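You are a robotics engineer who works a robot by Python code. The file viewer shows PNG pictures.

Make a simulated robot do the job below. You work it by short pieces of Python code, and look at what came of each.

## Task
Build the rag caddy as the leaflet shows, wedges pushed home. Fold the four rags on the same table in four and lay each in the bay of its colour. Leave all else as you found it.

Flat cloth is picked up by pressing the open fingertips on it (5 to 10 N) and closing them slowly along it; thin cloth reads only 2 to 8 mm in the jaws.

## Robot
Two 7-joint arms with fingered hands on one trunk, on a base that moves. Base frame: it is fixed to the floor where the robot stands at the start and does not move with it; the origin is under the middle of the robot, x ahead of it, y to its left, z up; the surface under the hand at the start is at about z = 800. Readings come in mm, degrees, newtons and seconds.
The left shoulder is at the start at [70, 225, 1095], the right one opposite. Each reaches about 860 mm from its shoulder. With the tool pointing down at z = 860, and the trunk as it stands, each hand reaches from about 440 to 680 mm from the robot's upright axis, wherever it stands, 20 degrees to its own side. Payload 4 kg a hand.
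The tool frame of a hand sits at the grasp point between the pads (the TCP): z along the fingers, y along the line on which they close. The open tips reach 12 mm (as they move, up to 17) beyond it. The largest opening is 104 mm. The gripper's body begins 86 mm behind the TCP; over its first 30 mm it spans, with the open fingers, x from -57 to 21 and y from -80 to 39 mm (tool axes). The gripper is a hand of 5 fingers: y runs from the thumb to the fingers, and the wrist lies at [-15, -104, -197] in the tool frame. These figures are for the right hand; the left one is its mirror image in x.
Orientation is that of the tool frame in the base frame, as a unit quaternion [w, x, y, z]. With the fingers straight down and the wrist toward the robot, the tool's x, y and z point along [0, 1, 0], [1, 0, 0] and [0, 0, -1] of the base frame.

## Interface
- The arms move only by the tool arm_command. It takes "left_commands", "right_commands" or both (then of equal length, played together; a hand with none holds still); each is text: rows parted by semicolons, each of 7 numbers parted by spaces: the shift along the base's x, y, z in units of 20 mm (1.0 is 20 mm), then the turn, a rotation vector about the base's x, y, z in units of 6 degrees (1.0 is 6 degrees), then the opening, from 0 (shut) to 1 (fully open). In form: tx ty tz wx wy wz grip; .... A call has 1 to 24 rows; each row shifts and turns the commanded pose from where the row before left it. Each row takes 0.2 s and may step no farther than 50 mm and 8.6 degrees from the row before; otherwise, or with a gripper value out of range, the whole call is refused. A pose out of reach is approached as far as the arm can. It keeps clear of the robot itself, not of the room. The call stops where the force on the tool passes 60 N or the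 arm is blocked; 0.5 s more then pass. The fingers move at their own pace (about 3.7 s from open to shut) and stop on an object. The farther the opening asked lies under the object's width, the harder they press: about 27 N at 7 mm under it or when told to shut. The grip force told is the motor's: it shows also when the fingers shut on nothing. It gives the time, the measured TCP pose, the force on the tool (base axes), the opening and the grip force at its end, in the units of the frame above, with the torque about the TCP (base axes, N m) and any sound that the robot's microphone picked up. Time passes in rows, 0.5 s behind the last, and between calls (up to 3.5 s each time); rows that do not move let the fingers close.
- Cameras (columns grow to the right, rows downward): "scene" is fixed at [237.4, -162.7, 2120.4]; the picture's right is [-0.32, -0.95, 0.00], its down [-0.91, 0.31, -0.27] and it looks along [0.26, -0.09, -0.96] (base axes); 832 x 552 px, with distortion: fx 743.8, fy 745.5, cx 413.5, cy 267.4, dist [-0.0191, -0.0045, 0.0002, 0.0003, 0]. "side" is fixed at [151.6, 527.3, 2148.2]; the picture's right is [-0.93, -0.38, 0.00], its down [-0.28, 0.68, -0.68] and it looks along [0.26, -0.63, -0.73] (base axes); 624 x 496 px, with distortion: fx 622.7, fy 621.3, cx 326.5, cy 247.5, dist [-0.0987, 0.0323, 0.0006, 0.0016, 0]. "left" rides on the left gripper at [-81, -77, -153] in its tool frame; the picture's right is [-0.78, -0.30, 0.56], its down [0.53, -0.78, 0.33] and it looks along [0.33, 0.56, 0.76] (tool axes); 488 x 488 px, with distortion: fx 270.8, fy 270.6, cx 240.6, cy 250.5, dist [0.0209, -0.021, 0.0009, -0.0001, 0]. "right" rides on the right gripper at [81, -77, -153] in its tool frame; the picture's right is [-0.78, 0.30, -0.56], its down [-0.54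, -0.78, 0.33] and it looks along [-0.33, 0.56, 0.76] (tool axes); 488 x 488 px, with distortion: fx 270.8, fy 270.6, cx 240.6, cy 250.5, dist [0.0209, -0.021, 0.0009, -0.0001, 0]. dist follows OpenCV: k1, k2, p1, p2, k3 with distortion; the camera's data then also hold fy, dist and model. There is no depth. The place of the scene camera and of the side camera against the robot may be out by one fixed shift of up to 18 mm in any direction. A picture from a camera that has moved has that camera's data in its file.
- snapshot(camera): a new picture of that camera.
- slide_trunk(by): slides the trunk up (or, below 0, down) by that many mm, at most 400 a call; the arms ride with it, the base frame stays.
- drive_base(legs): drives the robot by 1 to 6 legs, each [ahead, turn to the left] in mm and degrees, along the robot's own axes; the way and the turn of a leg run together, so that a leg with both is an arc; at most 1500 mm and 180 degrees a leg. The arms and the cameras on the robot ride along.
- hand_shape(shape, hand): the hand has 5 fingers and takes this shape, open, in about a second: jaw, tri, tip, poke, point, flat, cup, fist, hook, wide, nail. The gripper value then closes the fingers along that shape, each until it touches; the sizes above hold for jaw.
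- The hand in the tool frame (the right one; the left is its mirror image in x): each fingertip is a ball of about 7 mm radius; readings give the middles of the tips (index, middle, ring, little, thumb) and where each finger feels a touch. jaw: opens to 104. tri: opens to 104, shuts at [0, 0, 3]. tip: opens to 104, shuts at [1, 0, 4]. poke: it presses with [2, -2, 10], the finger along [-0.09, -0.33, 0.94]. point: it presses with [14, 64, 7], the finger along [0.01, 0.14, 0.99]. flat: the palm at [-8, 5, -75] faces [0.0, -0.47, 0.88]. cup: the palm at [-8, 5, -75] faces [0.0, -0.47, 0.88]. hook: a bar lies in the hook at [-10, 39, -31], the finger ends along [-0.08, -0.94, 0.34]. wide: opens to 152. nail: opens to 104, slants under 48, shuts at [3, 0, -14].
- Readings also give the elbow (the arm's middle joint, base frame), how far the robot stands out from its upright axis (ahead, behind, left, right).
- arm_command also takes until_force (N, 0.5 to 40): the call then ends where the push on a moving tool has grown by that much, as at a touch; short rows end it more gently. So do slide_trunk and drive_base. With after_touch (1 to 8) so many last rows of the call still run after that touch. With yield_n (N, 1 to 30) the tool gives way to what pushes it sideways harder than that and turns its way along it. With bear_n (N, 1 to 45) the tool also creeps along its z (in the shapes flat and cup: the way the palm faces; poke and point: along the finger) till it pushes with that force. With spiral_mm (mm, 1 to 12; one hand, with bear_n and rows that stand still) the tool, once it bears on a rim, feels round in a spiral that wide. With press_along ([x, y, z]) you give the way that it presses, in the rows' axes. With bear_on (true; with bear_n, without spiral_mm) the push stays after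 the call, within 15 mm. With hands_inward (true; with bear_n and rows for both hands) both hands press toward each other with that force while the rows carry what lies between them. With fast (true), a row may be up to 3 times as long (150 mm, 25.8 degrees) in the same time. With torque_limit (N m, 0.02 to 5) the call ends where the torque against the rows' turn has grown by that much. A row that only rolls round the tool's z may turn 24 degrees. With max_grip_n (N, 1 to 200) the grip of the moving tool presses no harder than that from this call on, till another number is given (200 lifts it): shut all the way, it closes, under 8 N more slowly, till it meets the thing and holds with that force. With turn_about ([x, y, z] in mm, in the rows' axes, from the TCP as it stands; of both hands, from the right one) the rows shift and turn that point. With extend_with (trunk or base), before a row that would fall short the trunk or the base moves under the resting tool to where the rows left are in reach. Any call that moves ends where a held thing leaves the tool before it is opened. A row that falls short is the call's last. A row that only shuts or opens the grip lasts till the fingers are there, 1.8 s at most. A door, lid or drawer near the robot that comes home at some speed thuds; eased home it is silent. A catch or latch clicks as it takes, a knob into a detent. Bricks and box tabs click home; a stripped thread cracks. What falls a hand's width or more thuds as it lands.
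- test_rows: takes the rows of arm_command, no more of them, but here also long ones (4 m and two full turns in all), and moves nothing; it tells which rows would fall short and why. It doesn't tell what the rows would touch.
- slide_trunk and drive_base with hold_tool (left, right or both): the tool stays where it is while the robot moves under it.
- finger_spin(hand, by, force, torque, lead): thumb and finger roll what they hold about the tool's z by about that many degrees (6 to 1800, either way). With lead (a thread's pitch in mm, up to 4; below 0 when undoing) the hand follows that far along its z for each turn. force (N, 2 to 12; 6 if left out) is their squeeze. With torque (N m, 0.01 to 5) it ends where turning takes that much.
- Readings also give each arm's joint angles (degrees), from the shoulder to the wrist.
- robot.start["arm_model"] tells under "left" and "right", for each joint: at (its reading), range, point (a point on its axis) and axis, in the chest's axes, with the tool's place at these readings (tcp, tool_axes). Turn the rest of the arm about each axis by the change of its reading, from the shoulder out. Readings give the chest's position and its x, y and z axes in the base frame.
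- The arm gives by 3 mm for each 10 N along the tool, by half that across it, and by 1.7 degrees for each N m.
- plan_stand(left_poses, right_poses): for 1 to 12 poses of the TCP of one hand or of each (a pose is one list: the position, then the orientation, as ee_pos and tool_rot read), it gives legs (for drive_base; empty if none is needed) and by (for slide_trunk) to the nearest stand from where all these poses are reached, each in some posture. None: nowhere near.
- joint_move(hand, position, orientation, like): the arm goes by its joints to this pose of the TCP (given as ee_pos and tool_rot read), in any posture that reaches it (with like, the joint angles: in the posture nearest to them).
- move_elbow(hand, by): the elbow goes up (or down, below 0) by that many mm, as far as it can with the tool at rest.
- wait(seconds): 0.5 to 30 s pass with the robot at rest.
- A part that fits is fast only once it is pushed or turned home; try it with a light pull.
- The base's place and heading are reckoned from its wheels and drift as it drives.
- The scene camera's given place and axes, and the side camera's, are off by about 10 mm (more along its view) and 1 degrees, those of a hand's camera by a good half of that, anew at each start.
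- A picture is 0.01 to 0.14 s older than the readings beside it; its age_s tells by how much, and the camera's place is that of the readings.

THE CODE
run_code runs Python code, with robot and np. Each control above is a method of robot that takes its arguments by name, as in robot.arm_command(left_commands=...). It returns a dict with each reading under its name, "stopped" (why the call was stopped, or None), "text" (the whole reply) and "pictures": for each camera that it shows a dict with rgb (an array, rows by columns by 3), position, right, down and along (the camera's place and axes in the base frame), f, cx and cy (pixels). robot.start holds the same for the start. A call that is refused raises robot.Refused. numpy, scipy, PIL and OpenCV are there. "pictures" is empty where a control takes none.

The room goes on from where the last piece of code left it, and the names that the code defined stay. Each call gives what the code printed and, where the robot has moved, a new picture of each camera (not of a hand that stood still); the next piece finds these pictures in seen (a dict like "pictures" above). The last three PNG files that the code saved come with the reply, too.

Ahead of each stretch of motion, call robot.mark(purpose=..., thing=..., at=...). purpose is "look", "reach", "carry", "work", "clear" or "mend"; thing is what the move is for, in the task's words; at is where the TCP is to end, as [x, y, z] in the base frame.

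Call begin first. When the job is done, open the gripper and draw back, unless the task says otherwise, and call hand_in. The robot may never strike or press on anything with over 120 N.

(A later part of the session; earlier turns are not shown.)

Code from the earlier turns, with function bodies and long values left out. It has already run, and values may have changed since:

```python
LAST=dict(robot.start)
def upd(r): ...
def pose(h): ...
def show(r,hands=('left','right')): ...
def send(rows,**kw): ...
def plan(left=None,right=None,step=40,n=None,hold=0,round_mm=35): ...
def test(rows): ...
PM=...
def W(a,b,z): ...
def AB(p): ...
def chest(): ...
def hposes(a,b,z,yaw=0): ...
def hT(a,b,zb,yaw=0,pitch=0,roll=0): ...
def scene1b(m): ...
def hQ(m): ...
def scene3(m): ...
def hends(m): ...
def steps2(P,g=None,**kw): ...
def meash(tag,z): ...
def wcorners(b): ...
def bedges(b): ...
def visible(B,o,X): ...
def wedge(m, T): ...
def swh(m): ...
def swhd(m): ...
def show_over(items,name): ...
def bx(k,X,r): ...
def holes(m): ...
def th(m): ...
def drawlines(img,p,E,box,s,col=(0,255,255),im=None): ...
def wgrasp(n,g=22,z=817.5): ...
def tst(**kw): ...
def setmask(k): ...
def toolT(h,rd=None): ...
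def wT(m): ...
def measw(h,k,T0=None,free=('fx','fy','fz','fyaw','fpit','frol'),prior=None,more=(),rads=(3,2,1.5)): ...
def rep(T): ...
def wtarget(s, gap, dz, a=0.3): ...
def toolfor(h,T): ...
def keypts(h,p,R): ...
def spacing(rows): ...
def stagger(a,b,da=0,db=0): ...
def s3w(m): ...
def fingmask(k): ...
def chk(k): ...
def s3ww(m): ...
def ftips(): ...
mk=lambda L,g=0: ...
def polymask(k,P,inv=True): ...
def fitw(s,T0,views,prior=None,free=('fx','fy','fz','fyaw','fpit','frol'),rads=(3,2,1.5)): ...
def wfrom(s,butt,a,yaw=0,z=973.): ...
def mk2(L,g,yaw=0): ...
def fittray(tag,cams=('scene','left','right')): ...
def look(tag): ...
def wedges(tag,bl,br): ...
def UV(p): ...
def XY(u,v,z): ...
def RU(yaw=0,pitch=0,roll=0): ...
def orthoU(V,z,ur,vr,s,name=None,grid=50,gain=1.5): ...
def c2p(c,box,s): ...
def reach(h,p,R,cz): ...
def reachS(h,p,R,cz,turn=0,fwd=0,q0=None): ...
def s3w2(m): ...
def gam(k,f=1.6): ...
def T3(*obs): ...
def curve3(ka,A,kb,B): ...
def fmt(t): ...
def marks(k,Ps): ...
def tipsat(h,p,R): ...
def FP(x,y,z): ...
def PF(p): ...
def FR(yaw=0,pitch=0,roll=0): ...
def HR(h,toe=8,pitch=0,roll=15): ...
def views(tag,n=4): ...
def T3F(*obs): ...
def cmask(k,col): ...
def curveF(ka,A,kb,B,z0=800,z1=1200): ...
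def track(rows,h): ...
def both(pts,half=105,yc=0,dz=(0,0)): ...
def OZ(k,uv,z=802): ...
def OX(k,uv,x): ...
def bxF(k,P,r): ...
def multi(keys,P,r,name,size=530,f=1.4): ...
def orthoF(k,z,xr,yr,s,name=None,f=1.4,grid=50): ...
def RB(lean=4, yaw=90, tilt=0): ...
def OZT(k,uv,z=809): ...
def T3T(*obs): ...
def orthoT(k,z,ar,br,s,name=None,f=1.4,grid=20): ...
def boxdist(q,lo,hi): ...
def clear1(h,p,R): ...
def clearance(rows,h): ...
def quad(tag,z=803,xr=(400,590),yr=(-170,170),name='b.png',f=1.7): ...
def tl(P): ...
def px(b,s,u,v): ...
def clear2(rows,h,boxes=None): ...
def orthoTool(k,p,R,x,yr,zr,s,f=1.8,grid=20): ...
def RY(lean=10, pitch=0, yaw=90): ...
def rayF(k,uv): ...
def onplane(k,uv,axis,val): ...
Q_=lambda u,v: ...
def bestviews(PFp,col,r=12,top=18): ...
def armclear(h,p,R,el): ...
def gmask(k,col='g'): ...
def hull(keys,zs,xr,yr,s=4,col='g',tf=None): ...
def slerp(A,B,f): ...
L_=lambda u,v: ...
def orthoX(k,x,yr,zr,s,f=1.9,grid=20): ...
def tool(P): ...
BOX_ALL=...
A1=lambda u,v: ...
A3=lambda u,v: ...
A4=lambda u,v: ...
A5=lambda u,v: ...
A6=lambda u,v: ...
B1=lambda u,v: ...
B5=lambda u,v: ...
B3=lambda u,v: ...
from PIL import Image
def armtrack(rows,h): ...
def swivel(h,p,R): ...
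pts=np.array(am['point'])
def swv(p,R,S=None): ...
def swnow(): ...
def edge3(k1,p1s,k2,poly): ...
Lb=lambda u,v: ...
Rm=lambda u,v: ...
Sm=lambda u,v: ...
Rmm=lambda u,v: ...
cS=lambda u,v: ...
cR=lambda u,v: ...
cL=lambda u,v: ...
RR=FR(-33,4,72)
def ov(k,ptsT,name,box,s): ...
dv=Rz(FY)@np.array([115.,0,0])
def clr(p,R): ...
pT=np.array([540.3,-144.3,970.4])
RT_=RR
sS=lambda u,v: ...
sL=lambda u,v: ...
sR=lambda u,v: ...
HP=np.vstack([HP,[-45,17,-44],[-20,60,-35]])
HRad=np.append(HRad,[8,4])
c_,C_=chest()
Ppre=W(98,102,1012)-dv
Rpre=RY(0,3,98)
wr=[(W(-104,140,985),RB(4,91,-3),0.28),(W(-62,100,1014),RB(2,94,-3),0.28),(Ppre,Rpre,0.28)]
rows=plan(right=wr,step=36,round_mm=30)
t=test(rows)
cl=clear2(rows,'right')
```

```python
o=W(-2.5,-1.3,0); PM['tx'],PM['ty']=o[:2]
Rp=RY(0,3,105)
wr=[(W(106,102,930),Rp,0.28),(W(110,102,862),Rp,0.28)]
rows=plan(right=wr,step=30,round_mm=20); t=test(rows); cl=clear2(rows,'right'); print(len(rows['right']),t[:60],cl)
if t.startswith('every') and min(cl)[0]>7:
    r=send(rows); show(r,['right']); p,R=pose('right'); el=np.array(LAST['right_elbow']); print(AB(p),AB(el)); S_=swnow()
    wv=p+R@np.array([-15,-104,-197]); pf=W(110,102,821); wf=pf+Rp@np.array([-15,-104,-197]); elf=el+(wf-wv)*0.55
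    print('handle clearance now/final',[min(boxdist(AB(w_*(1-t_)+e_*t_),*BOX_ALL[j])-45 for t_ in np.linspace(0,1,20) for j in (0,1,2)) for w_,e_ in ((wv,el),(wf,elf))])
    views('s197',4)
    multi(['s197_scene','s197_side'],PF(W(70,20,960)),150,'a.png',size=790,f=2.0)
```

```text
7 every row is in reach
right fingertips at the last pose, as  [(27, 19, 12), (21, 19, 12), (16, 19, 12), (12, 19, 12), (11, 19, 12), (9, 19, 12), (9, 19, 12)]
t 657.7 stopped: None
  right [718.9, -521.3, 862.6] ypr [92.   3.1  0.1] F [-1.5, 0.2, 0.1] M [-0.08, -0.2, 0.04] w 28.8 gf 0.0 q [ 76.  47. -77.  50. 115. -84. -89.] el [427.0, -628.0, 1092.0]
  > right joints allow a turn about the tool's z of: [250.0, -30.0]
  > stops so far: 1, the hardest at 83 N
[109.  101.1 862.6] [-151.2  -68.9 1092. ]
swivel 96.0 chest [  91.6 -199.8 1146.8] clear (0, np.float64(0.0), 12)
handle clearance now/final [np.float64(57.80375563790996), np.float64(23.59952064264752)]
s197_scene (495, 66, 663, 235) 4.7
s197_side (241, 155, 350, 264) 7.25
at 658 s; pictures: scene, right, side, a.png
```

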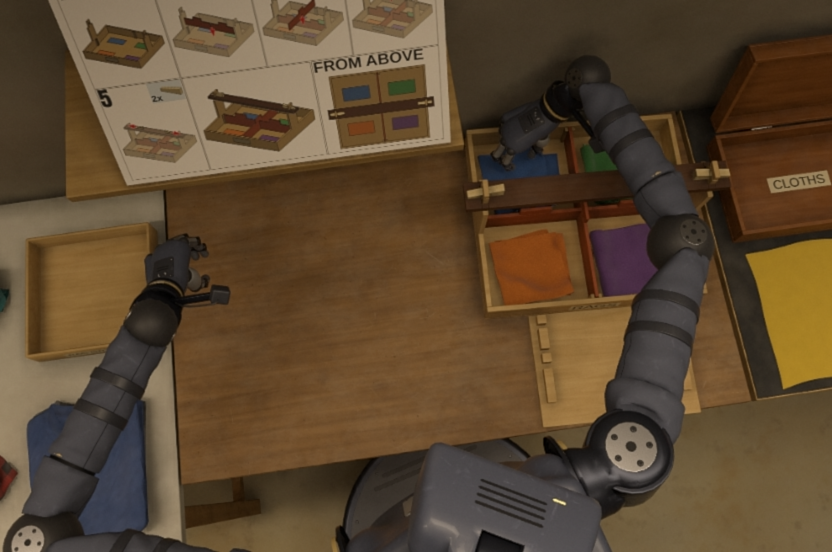

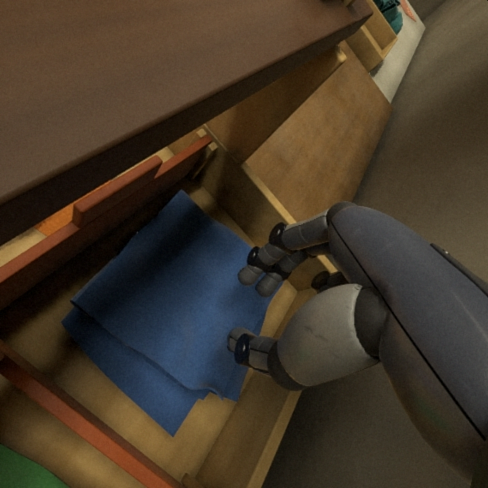

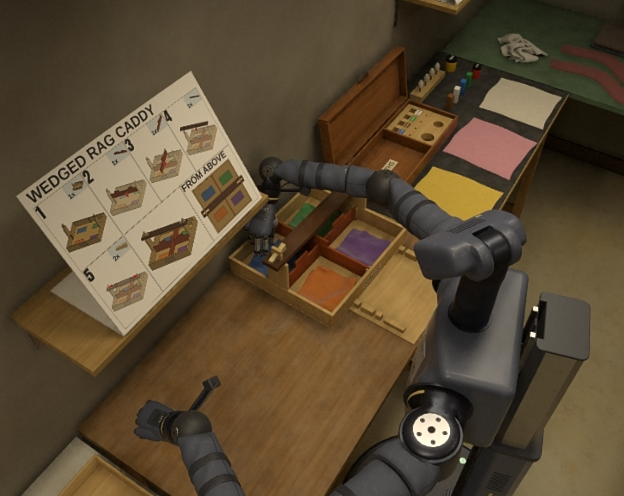

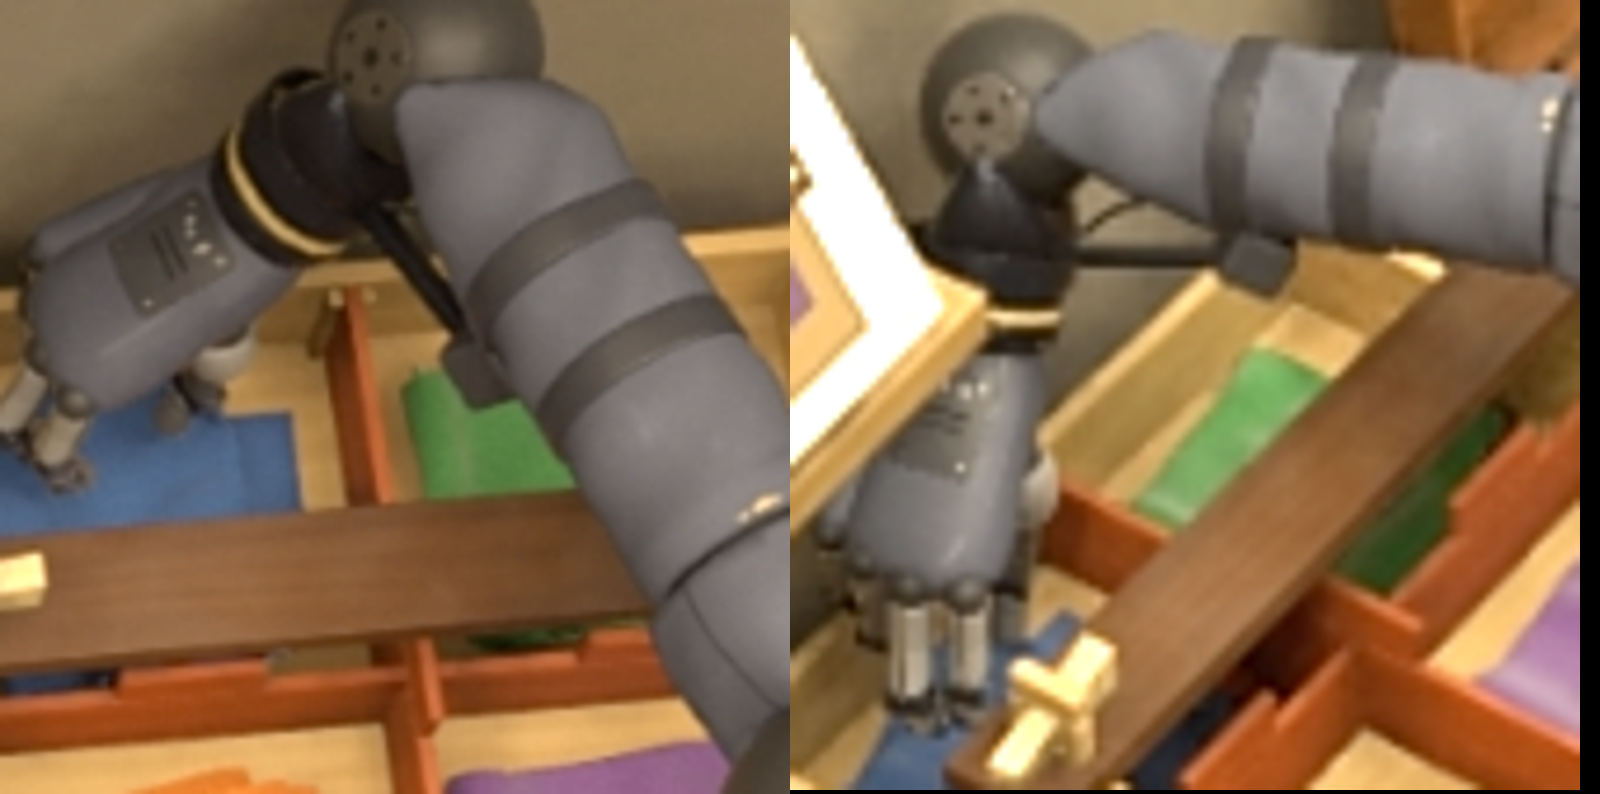

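```python
rows=plan(right=[(W(110,102,825),Rp,0.28)],step=10); print(clear2(rows,'right'))
r=send(rows,until_force=7); show(r,['right']); p,R=pose('right'); el=np.array(LAST['right_elbow']); print(AB(p),AB(el),r.get('right_touch'))
wv=p+R@np.array([-15,-104,-197]); print(min(boxdist(AB(wv*(1-t_)+el*t_),*BOX_ALL[j])-45 for t_ in np.linspace(0,1,20) for j in (0,1,2)))
views('s198',4)
multi(['s198_scene','s198_side'],PF(W(70,20,940)),150,'a.png',size=790,f=2.0)
```

```text
[(10, 19, 12), (9, 19, 12), (9, 19, 12), (9, 19, 12), (9, 19, 12)]
t 659.6 stopped: None
  right [720.5, -519.9, 825.6] ypr [92.   3.1  0.1] F [-1.6, -0.5, -1.2] M [0.16, -0.1, -0.06] w 28.8 gf 0.0 q [ 72.  44. -76.  46. 114. -82. -92.] el [431.0, -618.0, 1075.0]
  > right joints allow a turn about the tool's z of: [240.0, -20.0]
  > stops so far: 1, the hardest at 83 N
[110.2 102.8 825.6] [-149.6  -58.3 1075. ] None
28.80950707844626
s198_scene (493, 72, 660, 239) 4.73
s198_side (242, 161, 350, 269) 7.31
at 660 s; pictures: scene, right, side, a.png
```

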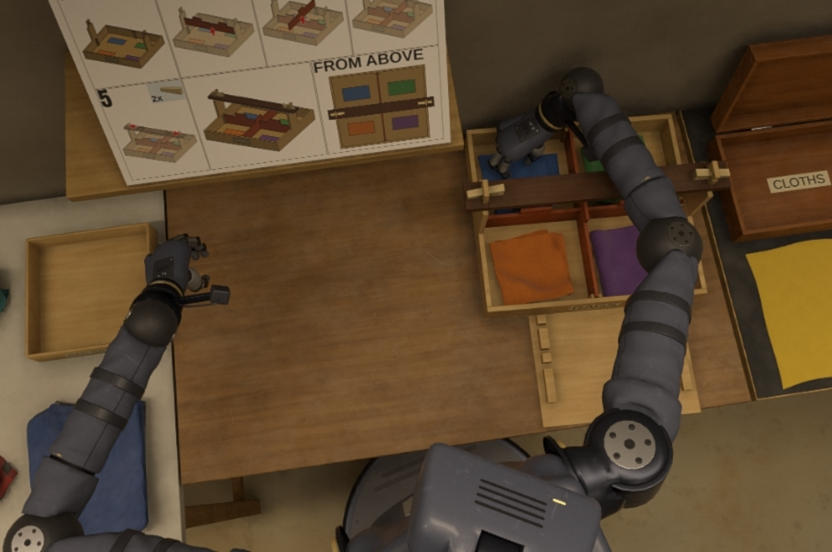

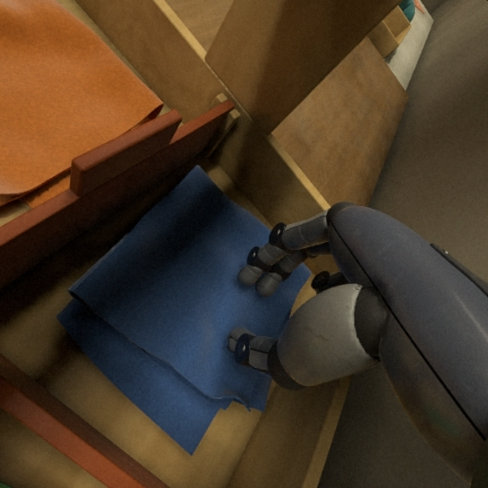

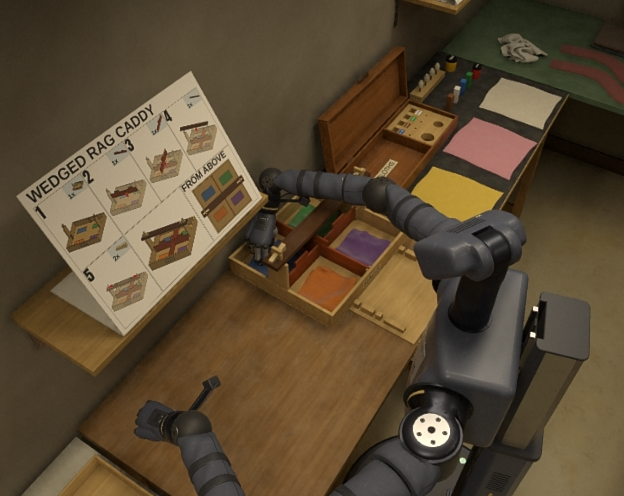

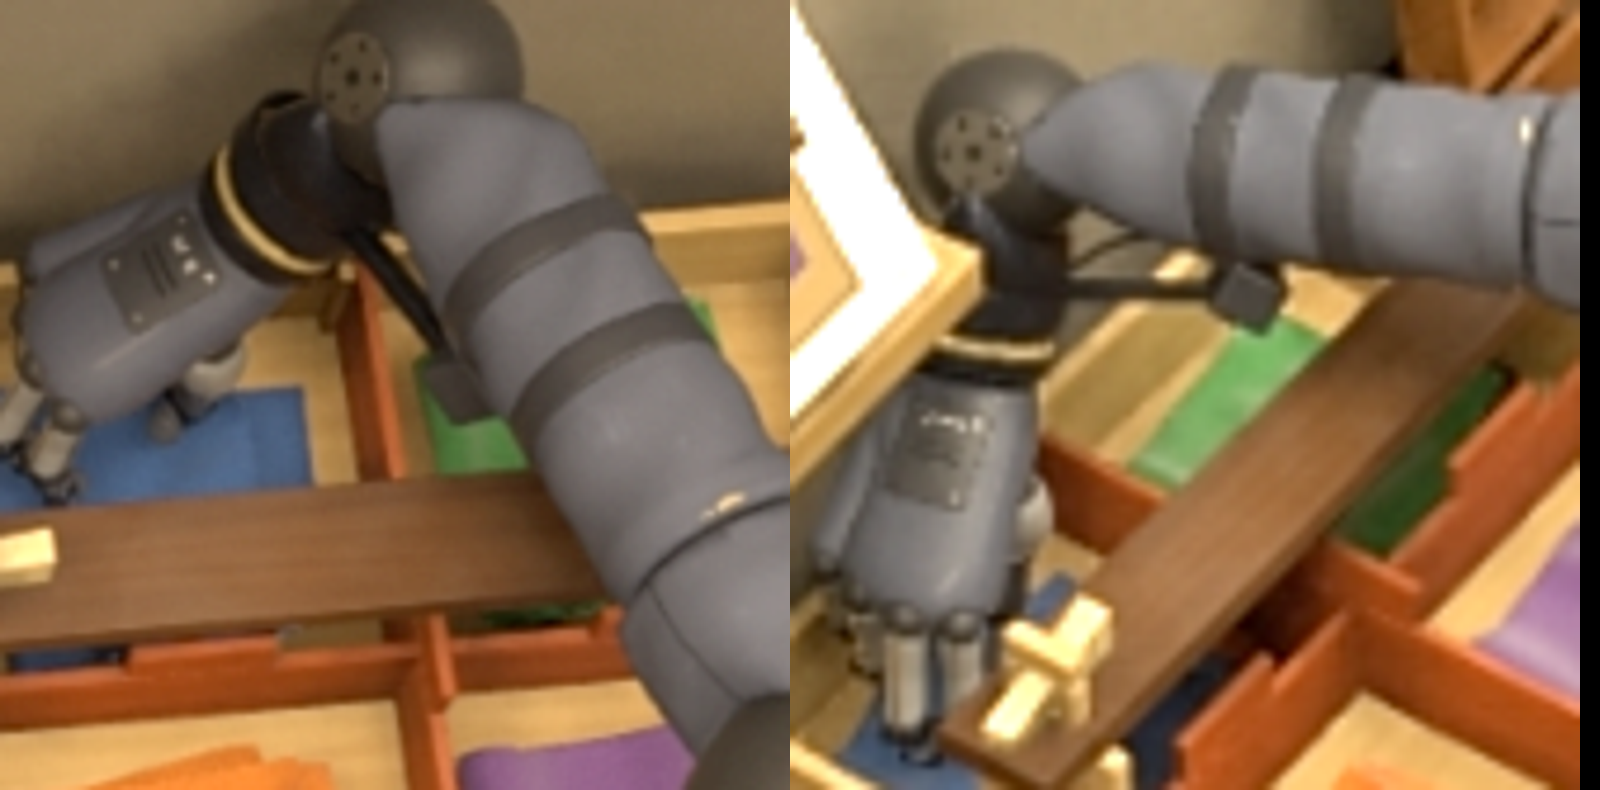

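```python
r=send({'right':[[0]*6+[0.28]]*3+[[0]*6+[0]]*2},bear_n=5); show(r,['right']); print(AB(pose('right')[0]),r['right_fingertips'])
views('s199',4)
Image.fromarray(gam('s199_right',2.2)).resize((976,976),Image.LANCZOS).save('c.png')
```

```text
t 662.7 stopped: None
  right [720.3, -519.6, 820.2] ypr [91.9  3.  -0.2] F [0.3, -0.2, 4.7] M [0.14, 0.1, 0.05] w 0.0 gf 27.1 q [ 71.  44. -76.  45. 114. -82. -93.] el [431.0, -617.0, 1072.0]
  > left_mean force: [0.22, 0.62, -0.73]
  > right_mean force: [-1.11, 0.75, 3.81]
  > right joints allow a turn about the tool's z of: [240.0, -20.0]
  > stops so far: 1, the hardest at 83 N
[109.9 103.1 820.2] [[7.8, -0.2, 3.2], [-9.0, 2.0, 3.1], [-25.0, -8.1, -61.9], [-37.3, -8.3, -67.8], [0.1, -2.9, 1.6]]
at 663 s; pictures: scene, right, side, c.png
```

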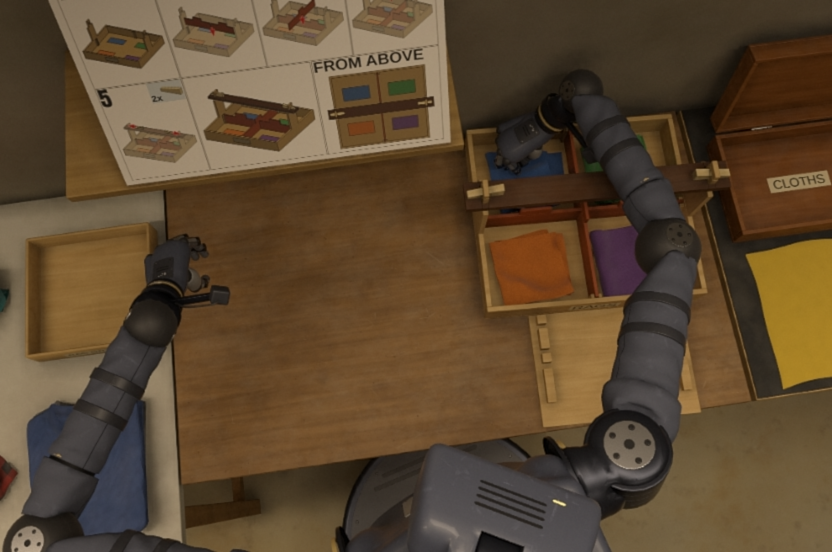

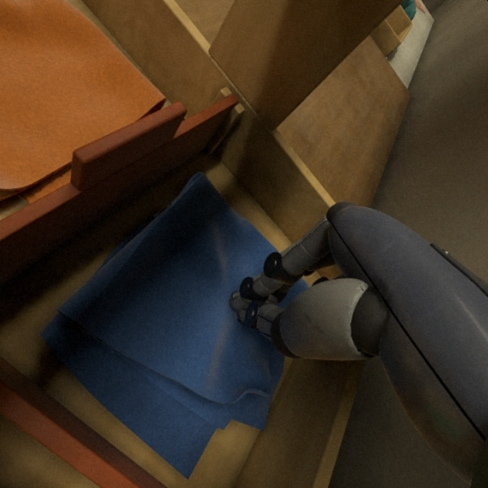

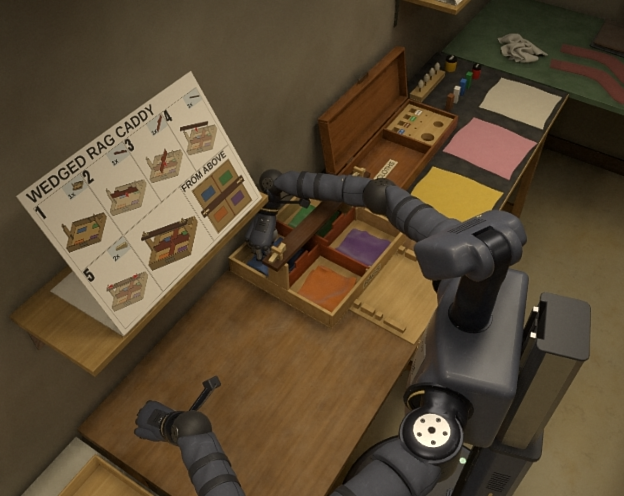

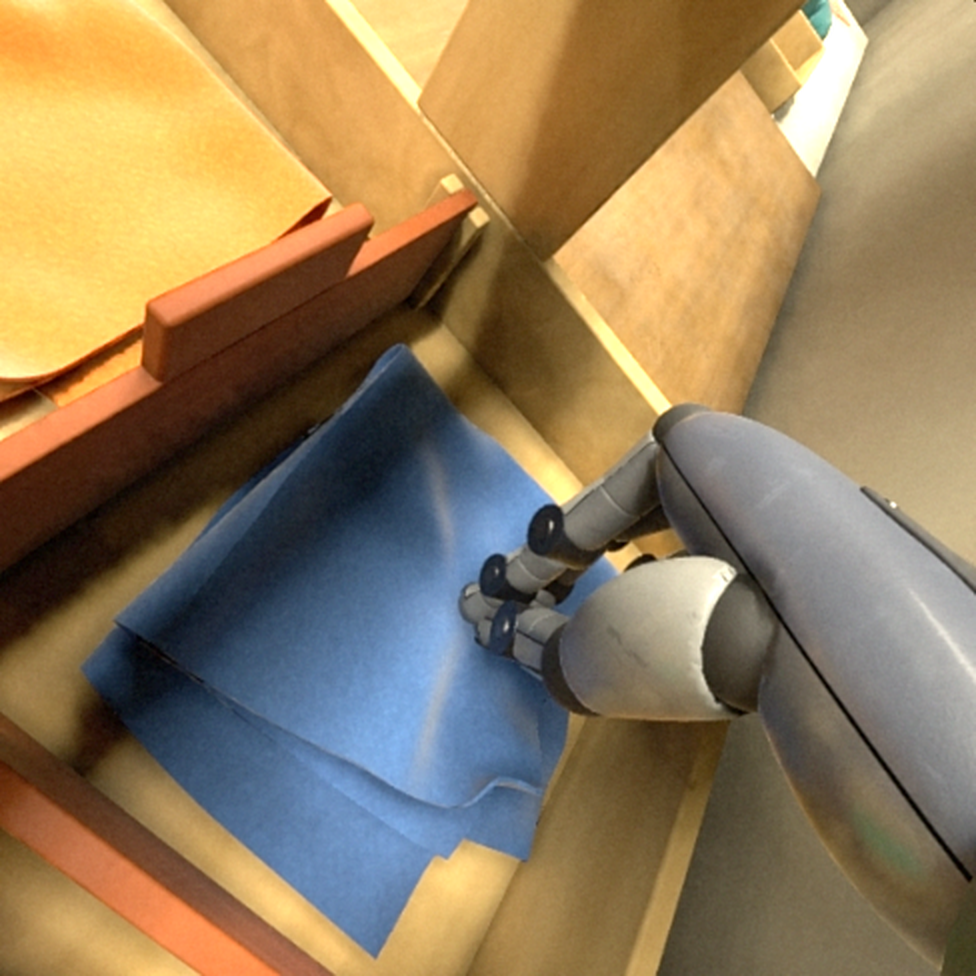

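```python
for a_,b_,le,pi,yw,z in [(110,98,0,0,108,819),(112,98,0,0,106,819),(112,98,0,0,108,819),(113,98,0,-1,108,819)]:
    print(a_,le,pi,yw,z,clr(W(a_,b_,z),RY(le,pi,yw)))
Rp=RY(0,0,107)
rows=plan(right=[(W(111,100,832),Rp,0.36)],n=4); print(test(rows)[:80])
Image.fromarray(np.hstack([orthoT('s199_right',812,(-10,190),(-20,200),3.6,f=2.2),orthoT('s198_right',812,(-10,190),(-20,200),3.6,f=2.2)])).save('a.png')
```

```text
110 0 0 108 819 [(1, 19, 12), (10, 21, 7), (13, 18, 0), (18, 16, 12)]
112 0 0 106 819 [(2, 19, 12), (7, 21, 7), (11, 18, 0), (17, 16, 12)]
112 0 0 108 819 [(0, 19, 12), (8, 21, 7), (14, 18, 0), (16, 16, 12)]
113 0 -1 108 819 [(-2, 19, 12), (7, 21, 7), (14, 16, 12), (16, 18, 0)]
every row is in reach
right fingertips at the last pose, as now bent (base frame
at 663 s; pictures: scene, side, a.png
```

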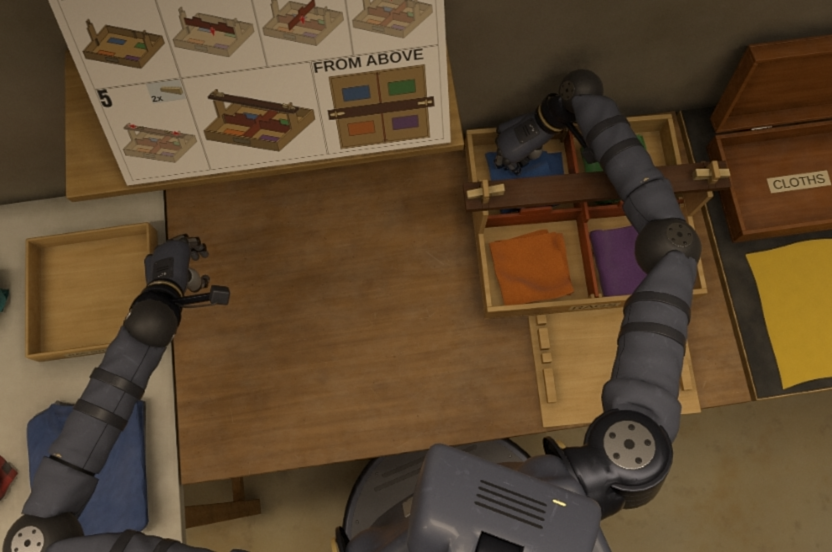

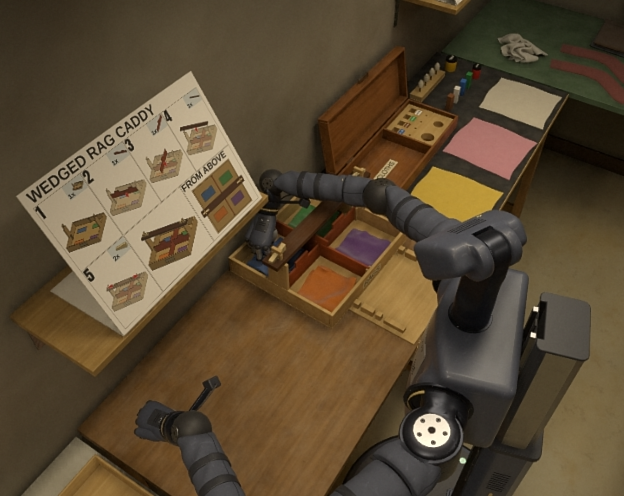

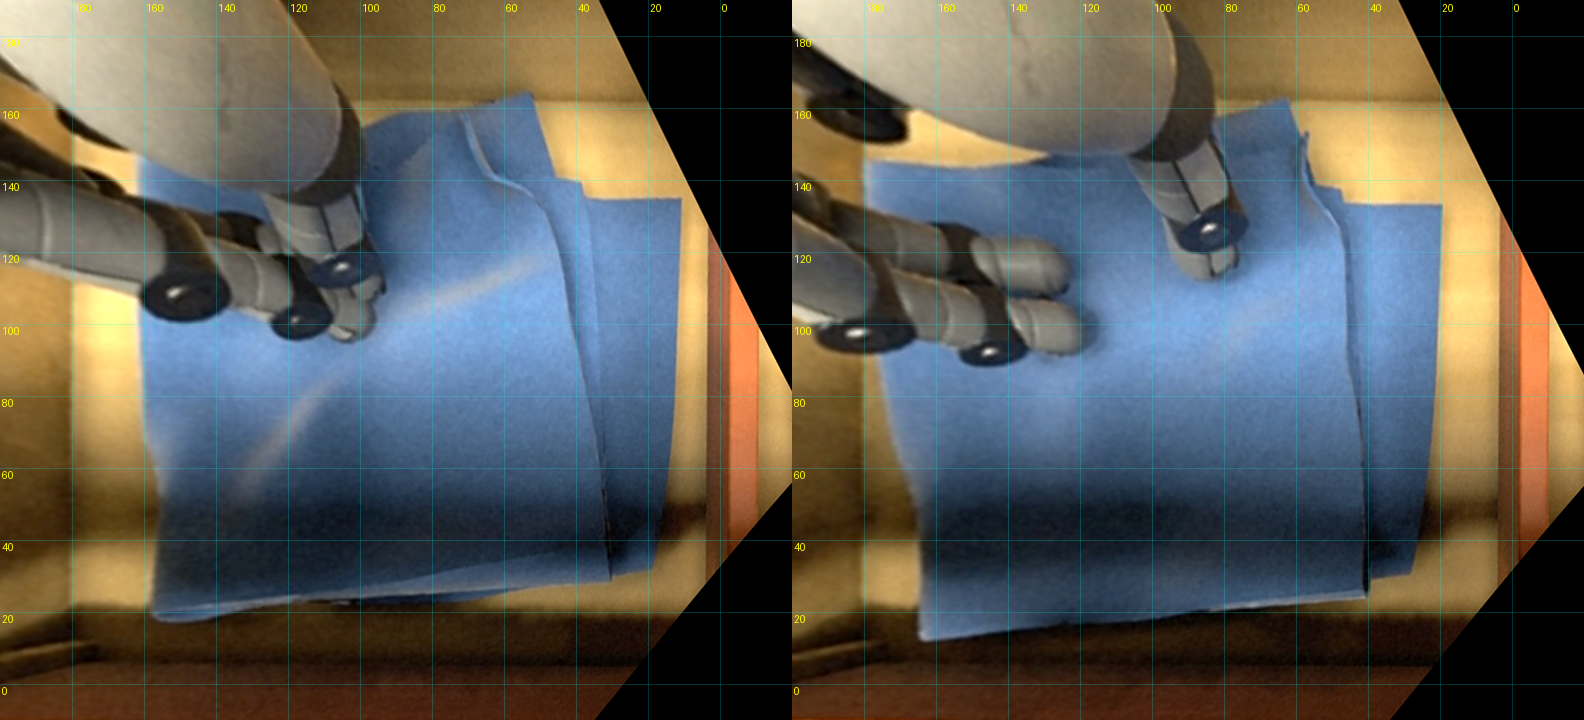

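```python
Rp=RY(0,-0.3,105)
robot.mark(purpose="mend",thing="blue rag, take it out to refold it",at=[float(x) for x in np.round(W(110,96,820))])
rows=plan(right=[(W(110,99,834),Rp,0.4)],n=3); rows['right'][0][6]=0.15; rows['right'][1][6]=0.4
rows['right']+=[[0]*6+[0.4]]
r=send(rows); print(r['right_width'],AB(pose('right')[0]))
rows=plan(right=[(W(110,96,825),Rp,0.4)],n=2); print(clear2(rows,'right')); r=send(rows); show(r,['right'])
r=send({'right':[[0]*6+[0.4]]*5+[[0]*6+[0]]*3},bear_n=9); show(r,['right']); print(AB(pose('right')[0]),r['right_fingertips'])
views('s200',4)
Image.fromarray(gam('s200_right',2.2)).resize((976,976),Image.LANCZOS).save('c.png')
```

```text
41.0 [110.1  98.  831.3]
[(6, 19, 12), (6, 19, 12)]
t 664.7 stopped: None
  right [719.1, -526.0, 825.1] ypr [91.9 -0.2 -0. ] F [-1.6, -2.5, -0.6] M [0.36, -0.04, -0.12] w 41.0 gf 0.1 q [ 71.  44. -74.  42. 116. -84. -96.] el [431.0, -616.9, 1070.0]
  > right joints allow a turn about the tool's z of: [240.0, -20.0]
  > stops so far: 1, the hardest at 83 N
t 668.8 stopped: None
  right [719.5, -526.3, 820.2] ypr [91.9  0.  -0.3] F [0.3, -2.8, 9.2] M [0.09, 0.08, -0.01] w 0.0 gf 26.7 q [ 70.  44. -73.  41. 116. -84. -96.] el [432.0, -615.0, 1067.0]
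  > left_mean force: [-1.65, -0.63, -0.46]
  > right_mean force: [-0.27, -2.68, 8.17]
  > right joints allow a turn about the tool's z of: [240.0, -20.0]
  > stops so far: 1, the hardest at 83 N
[110.7  96.4 820.2] [[8.2, -1.2, 3.2], [-9.0, -1.7, 2.6], [-24.3, -6.1, -64.4], [-36.8, -6.1, -69.0], [0.6, -17.3, 3.1]]
at 669 s; pictures: scene, right, side, c.png
```

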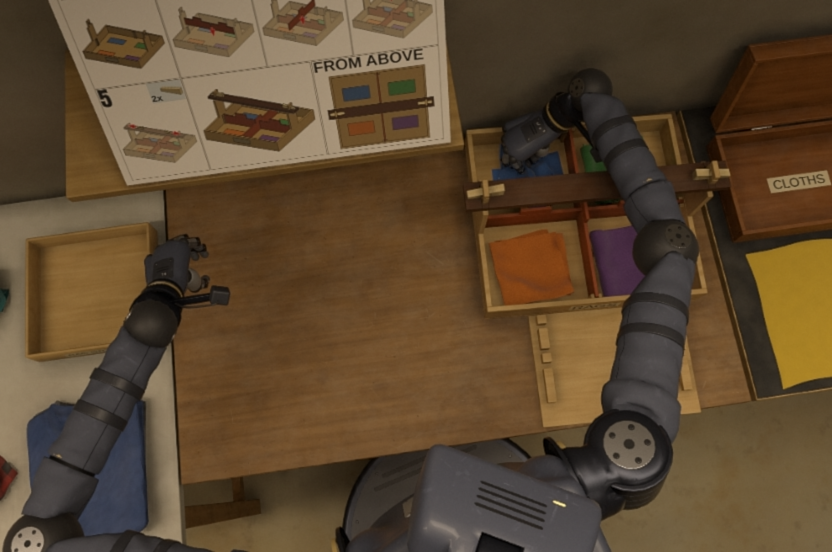

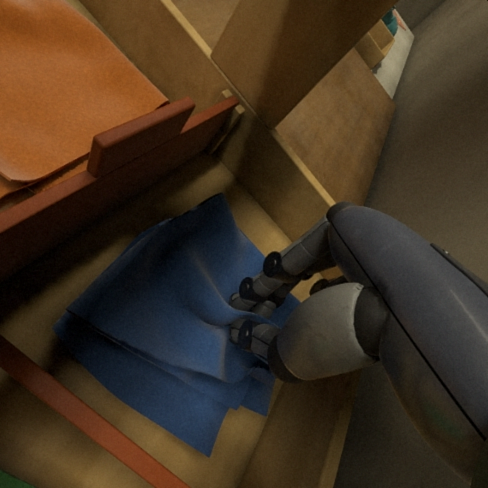

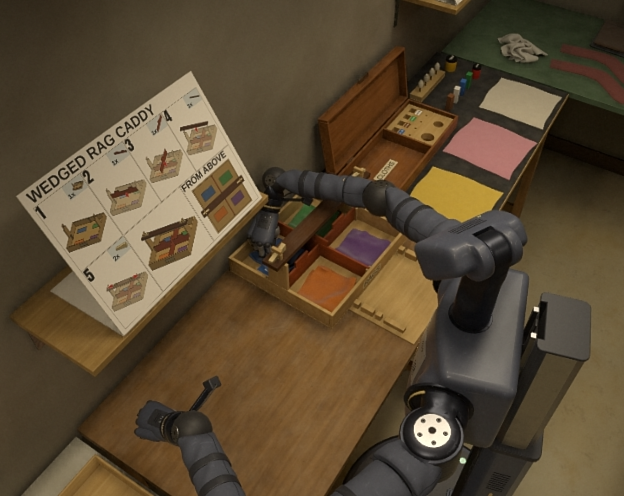

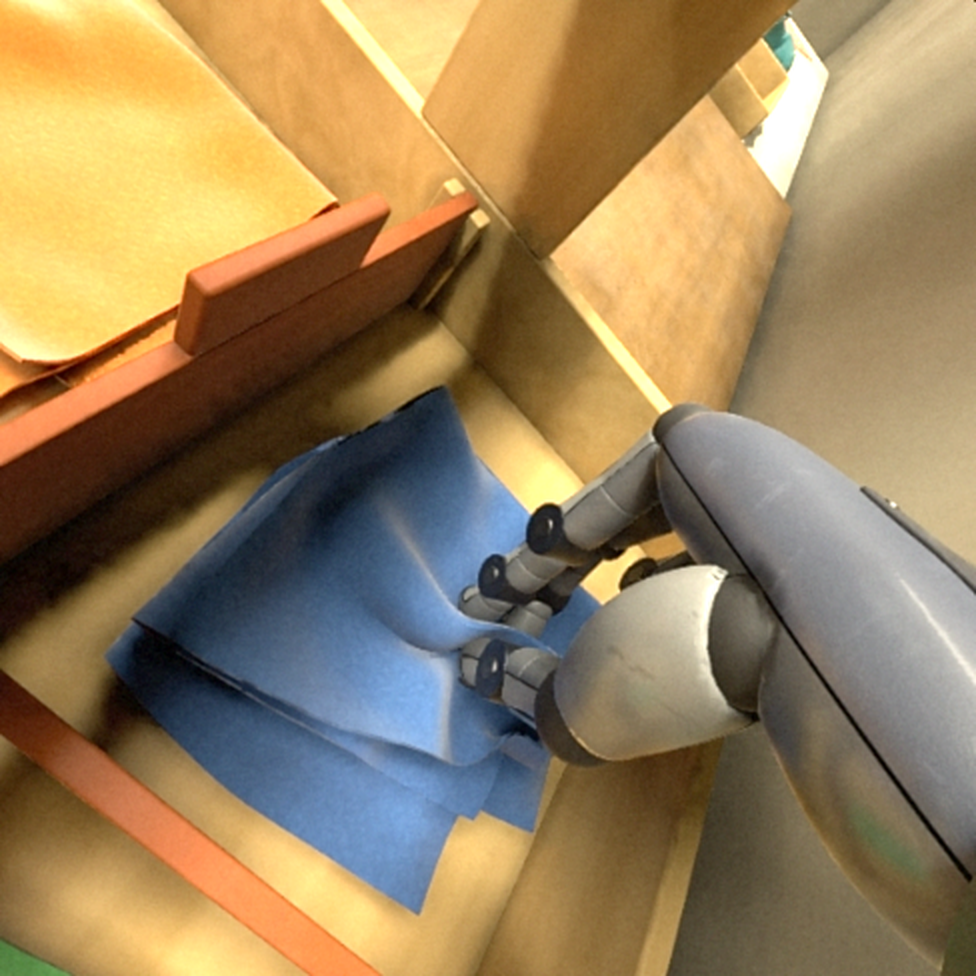

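```python
wr=[(W(108,97,860),RY(0,1,104),0),(W(102,104,985),RY(0,2,96),0)]
rows=plan(right=wr,step=24,round_mm=20); t=test(rows); cl=clear2(rows,'right'); print(len(rows['right']),t[:60],cl)
robot.mark(purpose="mend",thing="blue rag, carry it out to refold it",at=[float(x) for x in np.round(wr[-1][0])])
r=send(rows); show(r,['right']); print(AB(pose('right')[0]))
views('s201',2);views('s201',4)
multi(['s201_right','s201_scene','s201_side'],PF(W(95,100,920)),130,'a.png',size=530,f=2.2)
```

```text
9 every row is in reach
right fingertips at the last pose, as  [(8, 19, 12), (10, 19, 12), (13, 19, 12), (16, 19, 12), (20, 19, 12), (23, 19, 12), (26, 19, 12), (29, 19, 12), (30, 19, 12)]
t 671.6 stopped: None
  right [711.8, -517.0, 980.1] ypr [82.6  1.3  0.6] F [-2.2, -2.9, -0.8] M [0.53, -0.08, -0.35] w 0.0 gf 27.5 q [ 84.  52. -71.  60. 114. -88. -70.] el [411.0, -652.0, 1130.0]
  > right joints allow a turn about the tool's z of: [230.0, -40.0]
  > stops so far: 1, the hardest at 83 N
[101.1 103.7 980.1]
s201_right (52, 168, 353, 469) 1.76
s201_scene (456, 79, 599, 222) 3.71
s201_side (224, 186, 318, 280) 5.64
at 673 s; pictures: scene, right, side, a.png
```

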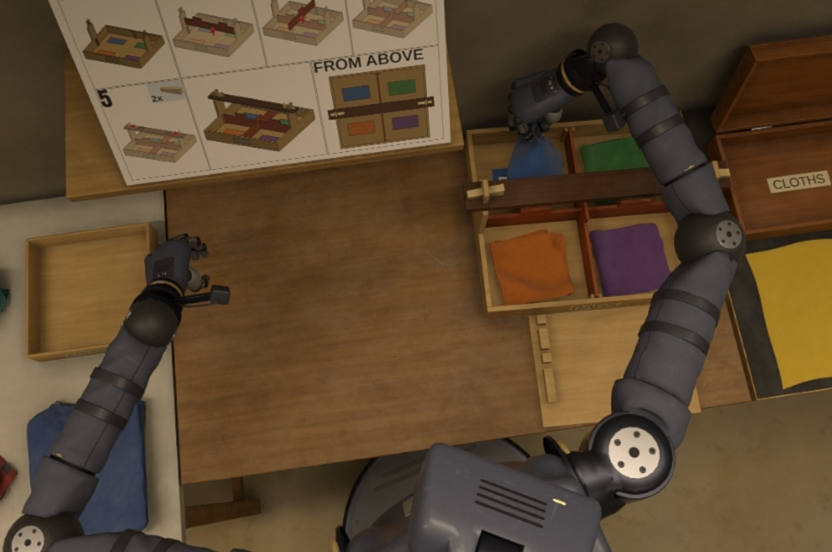

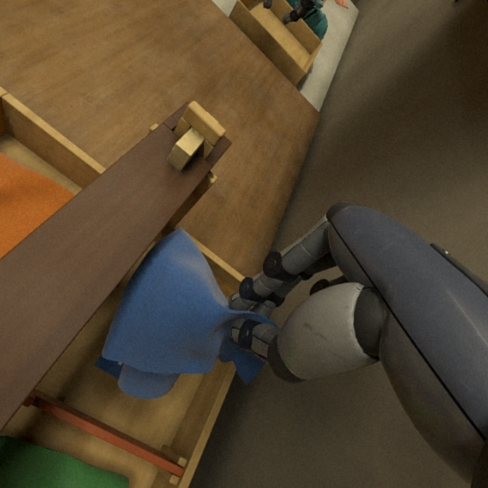

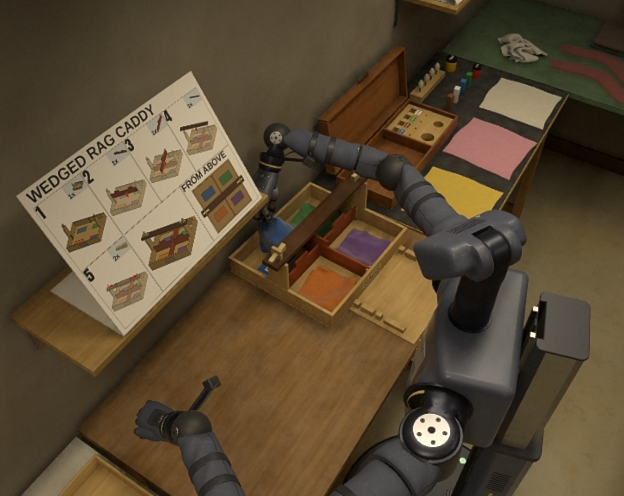

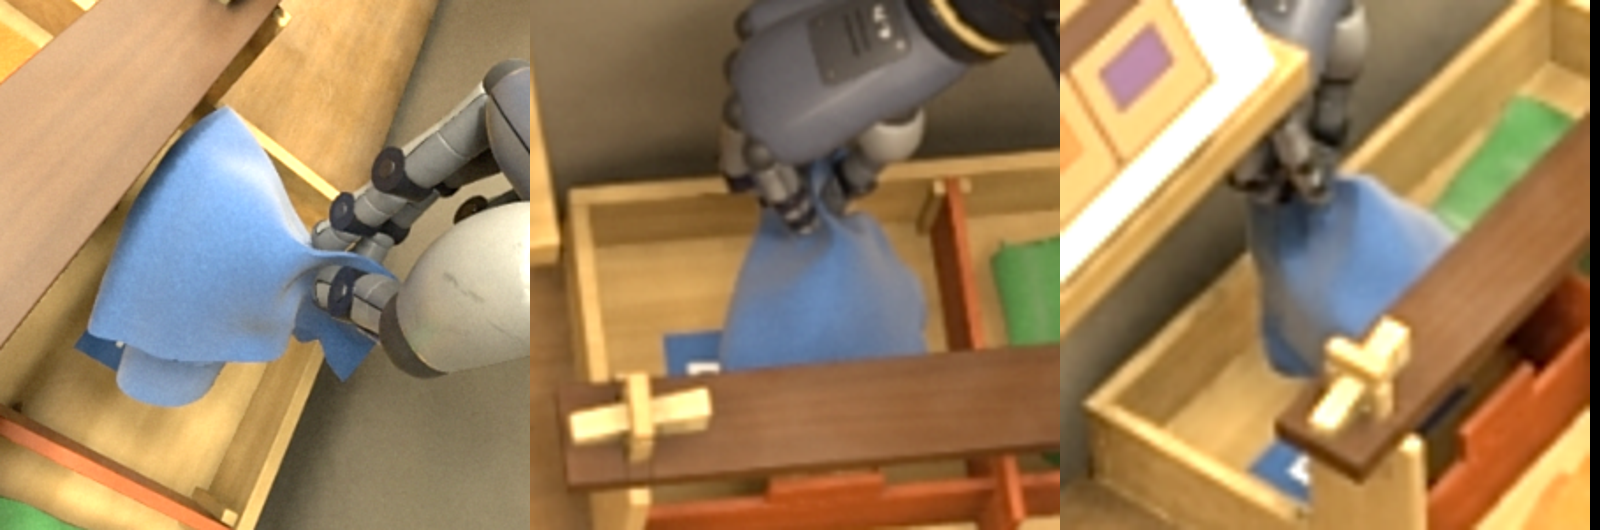

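```python
wr=[(W(92,100,1108),RY(0,2,98),0)]
rows=plan(right=wr,step=30); t=test(rows); cl=clear2(rows,'right'); print(len(rows['right']),t[:60],cl)
if t.startswith('every') and min(cl)[0]>15:
    r=send(rows); show(r,['right']); p,R=pose('right'); el=np.array(LAST['right_elbow']); print(AB(p),AB(el))
    r=upd(robot.drive_base(legs=[[-115,0]])); show(r); print(r['robot x, y, heading'],AB(pose('right')[0]),PF(pose('right')[0]))
    views('s202',2);views('s202',4)
    multi(['s202_right','s202_scene','s202_side'],PF(pose('right')[0])-[0,0,50],110,'a.png',size=530,f=2.2)
```

```text
6 every row is in reach
right fingertips at the last pose, as  [(31, 19, 12), (32, 19, 12), (34, 19, 12), (35, 19, 12), (36, 19, 12), (37, 19, 12)]
t 674.3 stopped: None
  right [701.9, -518.1, 1108.0] ypr [85.3  2.2  0.1] F [-0.5, 0.8, -1.2] M [-0.05, -0.09, -0.07] w 0.0 gf 26.7 q [  98.   48.  -70.   53.  113. -103.  -66.] el [425.0, -635.0, 1186.0]
  > right joints allow a turn about the tool's z of: [210.0, -20.0]
  > stops so far: 1, the hardest at 83 N
[  91.7  100.4 1108. ] [-151.6  -76.2 1186. ]
t 676.5 stopped: None
  left [568.7, 70.0, 914.4] ypr [-3.4 -7.8 -9.9] F [-2.4, -0.7, -2.2] M [-0.2, -0.44, 0.05] w 28.4 gf 0.1 q [ 86.  60. -95. 103.  59. -43.  52.] el [193.0, 308.0, 1132.0]
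  right [586.6, -526.9, 1107.4] ypr [85.2  2.4 -0.1] F [-3.0, -2.9, -1.0] M [0.46, -0.34, -0.22] w 0.0 gf 26.7 q [  98.   48.  -70.   54.  113. -103.  -66.] el [308.0, -644.0, 1186.0]
  > stops so far: 1, the hardest at 83 N
[-27.1, -207.1, 4.0] [ -18.6   65.7 1107.4] [ 582.1 -362.1 1107.4]
s202_right (87, 186, 347, 446) 2.04
s202_scene (503, 110, 640, 247) 3.87
s202_side (269, 163, 355, 249) 6.16
at 677 s; pictures: scene, right, left, side, a.png
```

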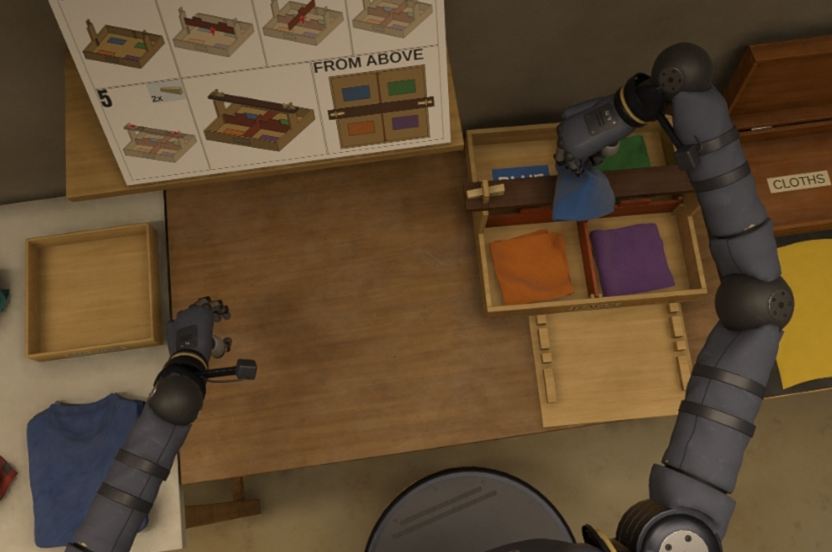

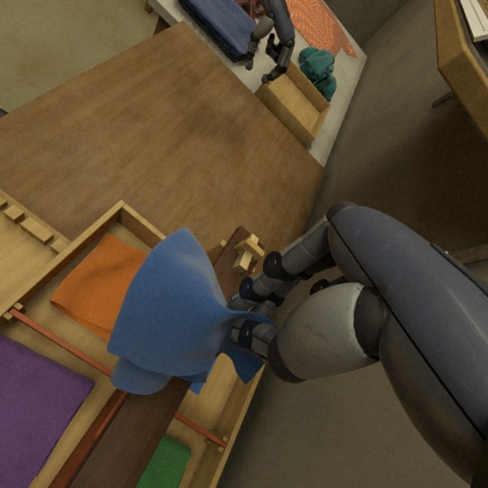

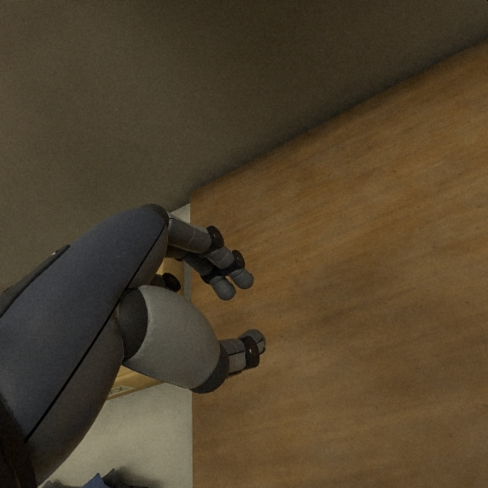

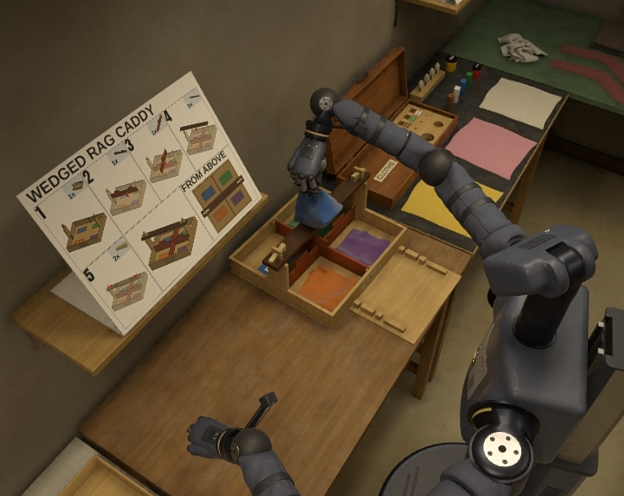

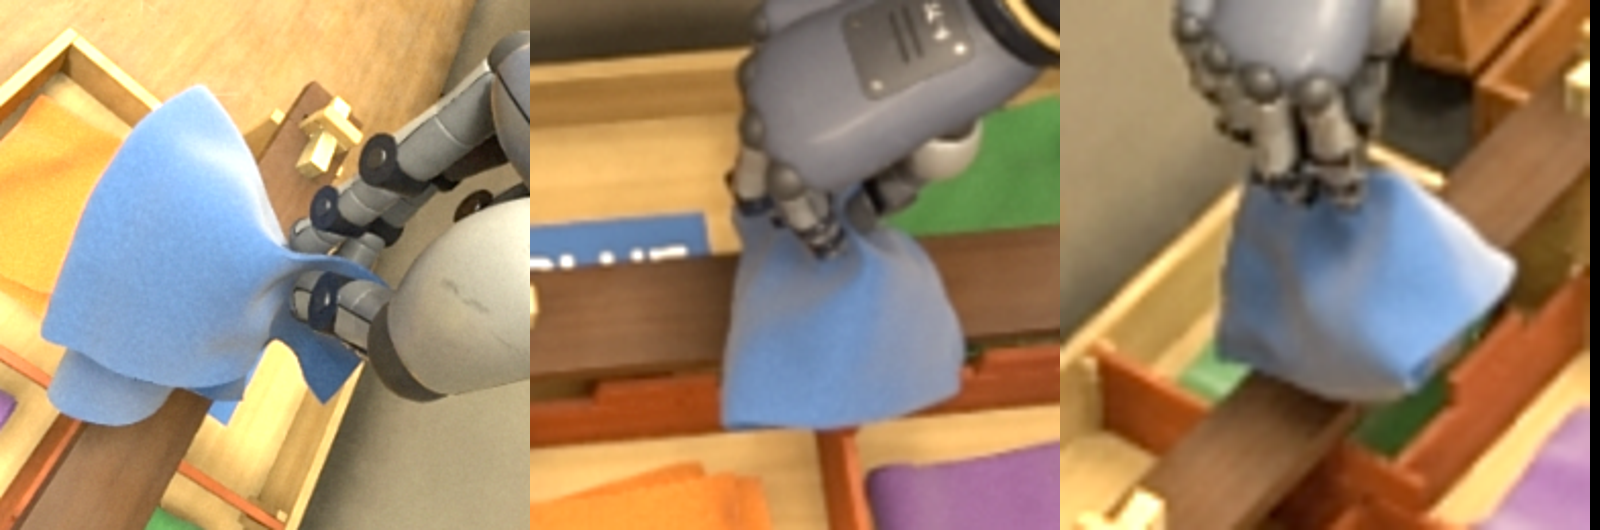

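```python
wr=[(FP(505,-275,1114),FR(92,0,0),0),(FP(505,-70,1105),FR(140,0,0),0)]
wl=[(FP(610,160,990),FR(-22,-3,-40),0.26),(FP(585,45,1050),FR(-38,0,-62),0.26)]
rows=plan(left=wl,right=wr,step=40,round_mm=60); print(len(rows['right']),test(rows)[:300]); print(clear2(rows,'right')); print(clear2(rows,'left')); print(spacing(rows))
```

```text
11 every row is in reach
left fingertips at the last pose, as now bent (base frame): [[572.0, -139.0, 1056.0], [576.0, -132.0, 1041.0], [586.0, -67.0, 1054.0], [591.0, -56.0, 1048.0], [539.0, -111.0, 1049.0]]
right fingertips at the last pose, as now bent (base frame): [[483.0, -249.0, 1102.0], [493.0,
[(113, 14, 11), (91, 14, 11), (77, 14, 11), (72, 14, 11), (62, 15, 11), (57, 16, 11), (42, 16, 11), (11, 19, 11), (0, 19, 11), (3, 19, 11), (5, 19, 11)]
[(229, 12, 11), (217, 12, 11), (204, 12, 11), (193, 12, 11), (181, 12, 11), (170, 12, 11), (160, 12, 11), (150, 12, 11), (140, 13, 11), (129, 19, 11), (122, 19, 11)]
[546, 520, 497, 474, 434, 386, 330, 273, 217, 174, 150]
at 677 s; pictures: scene, side
```

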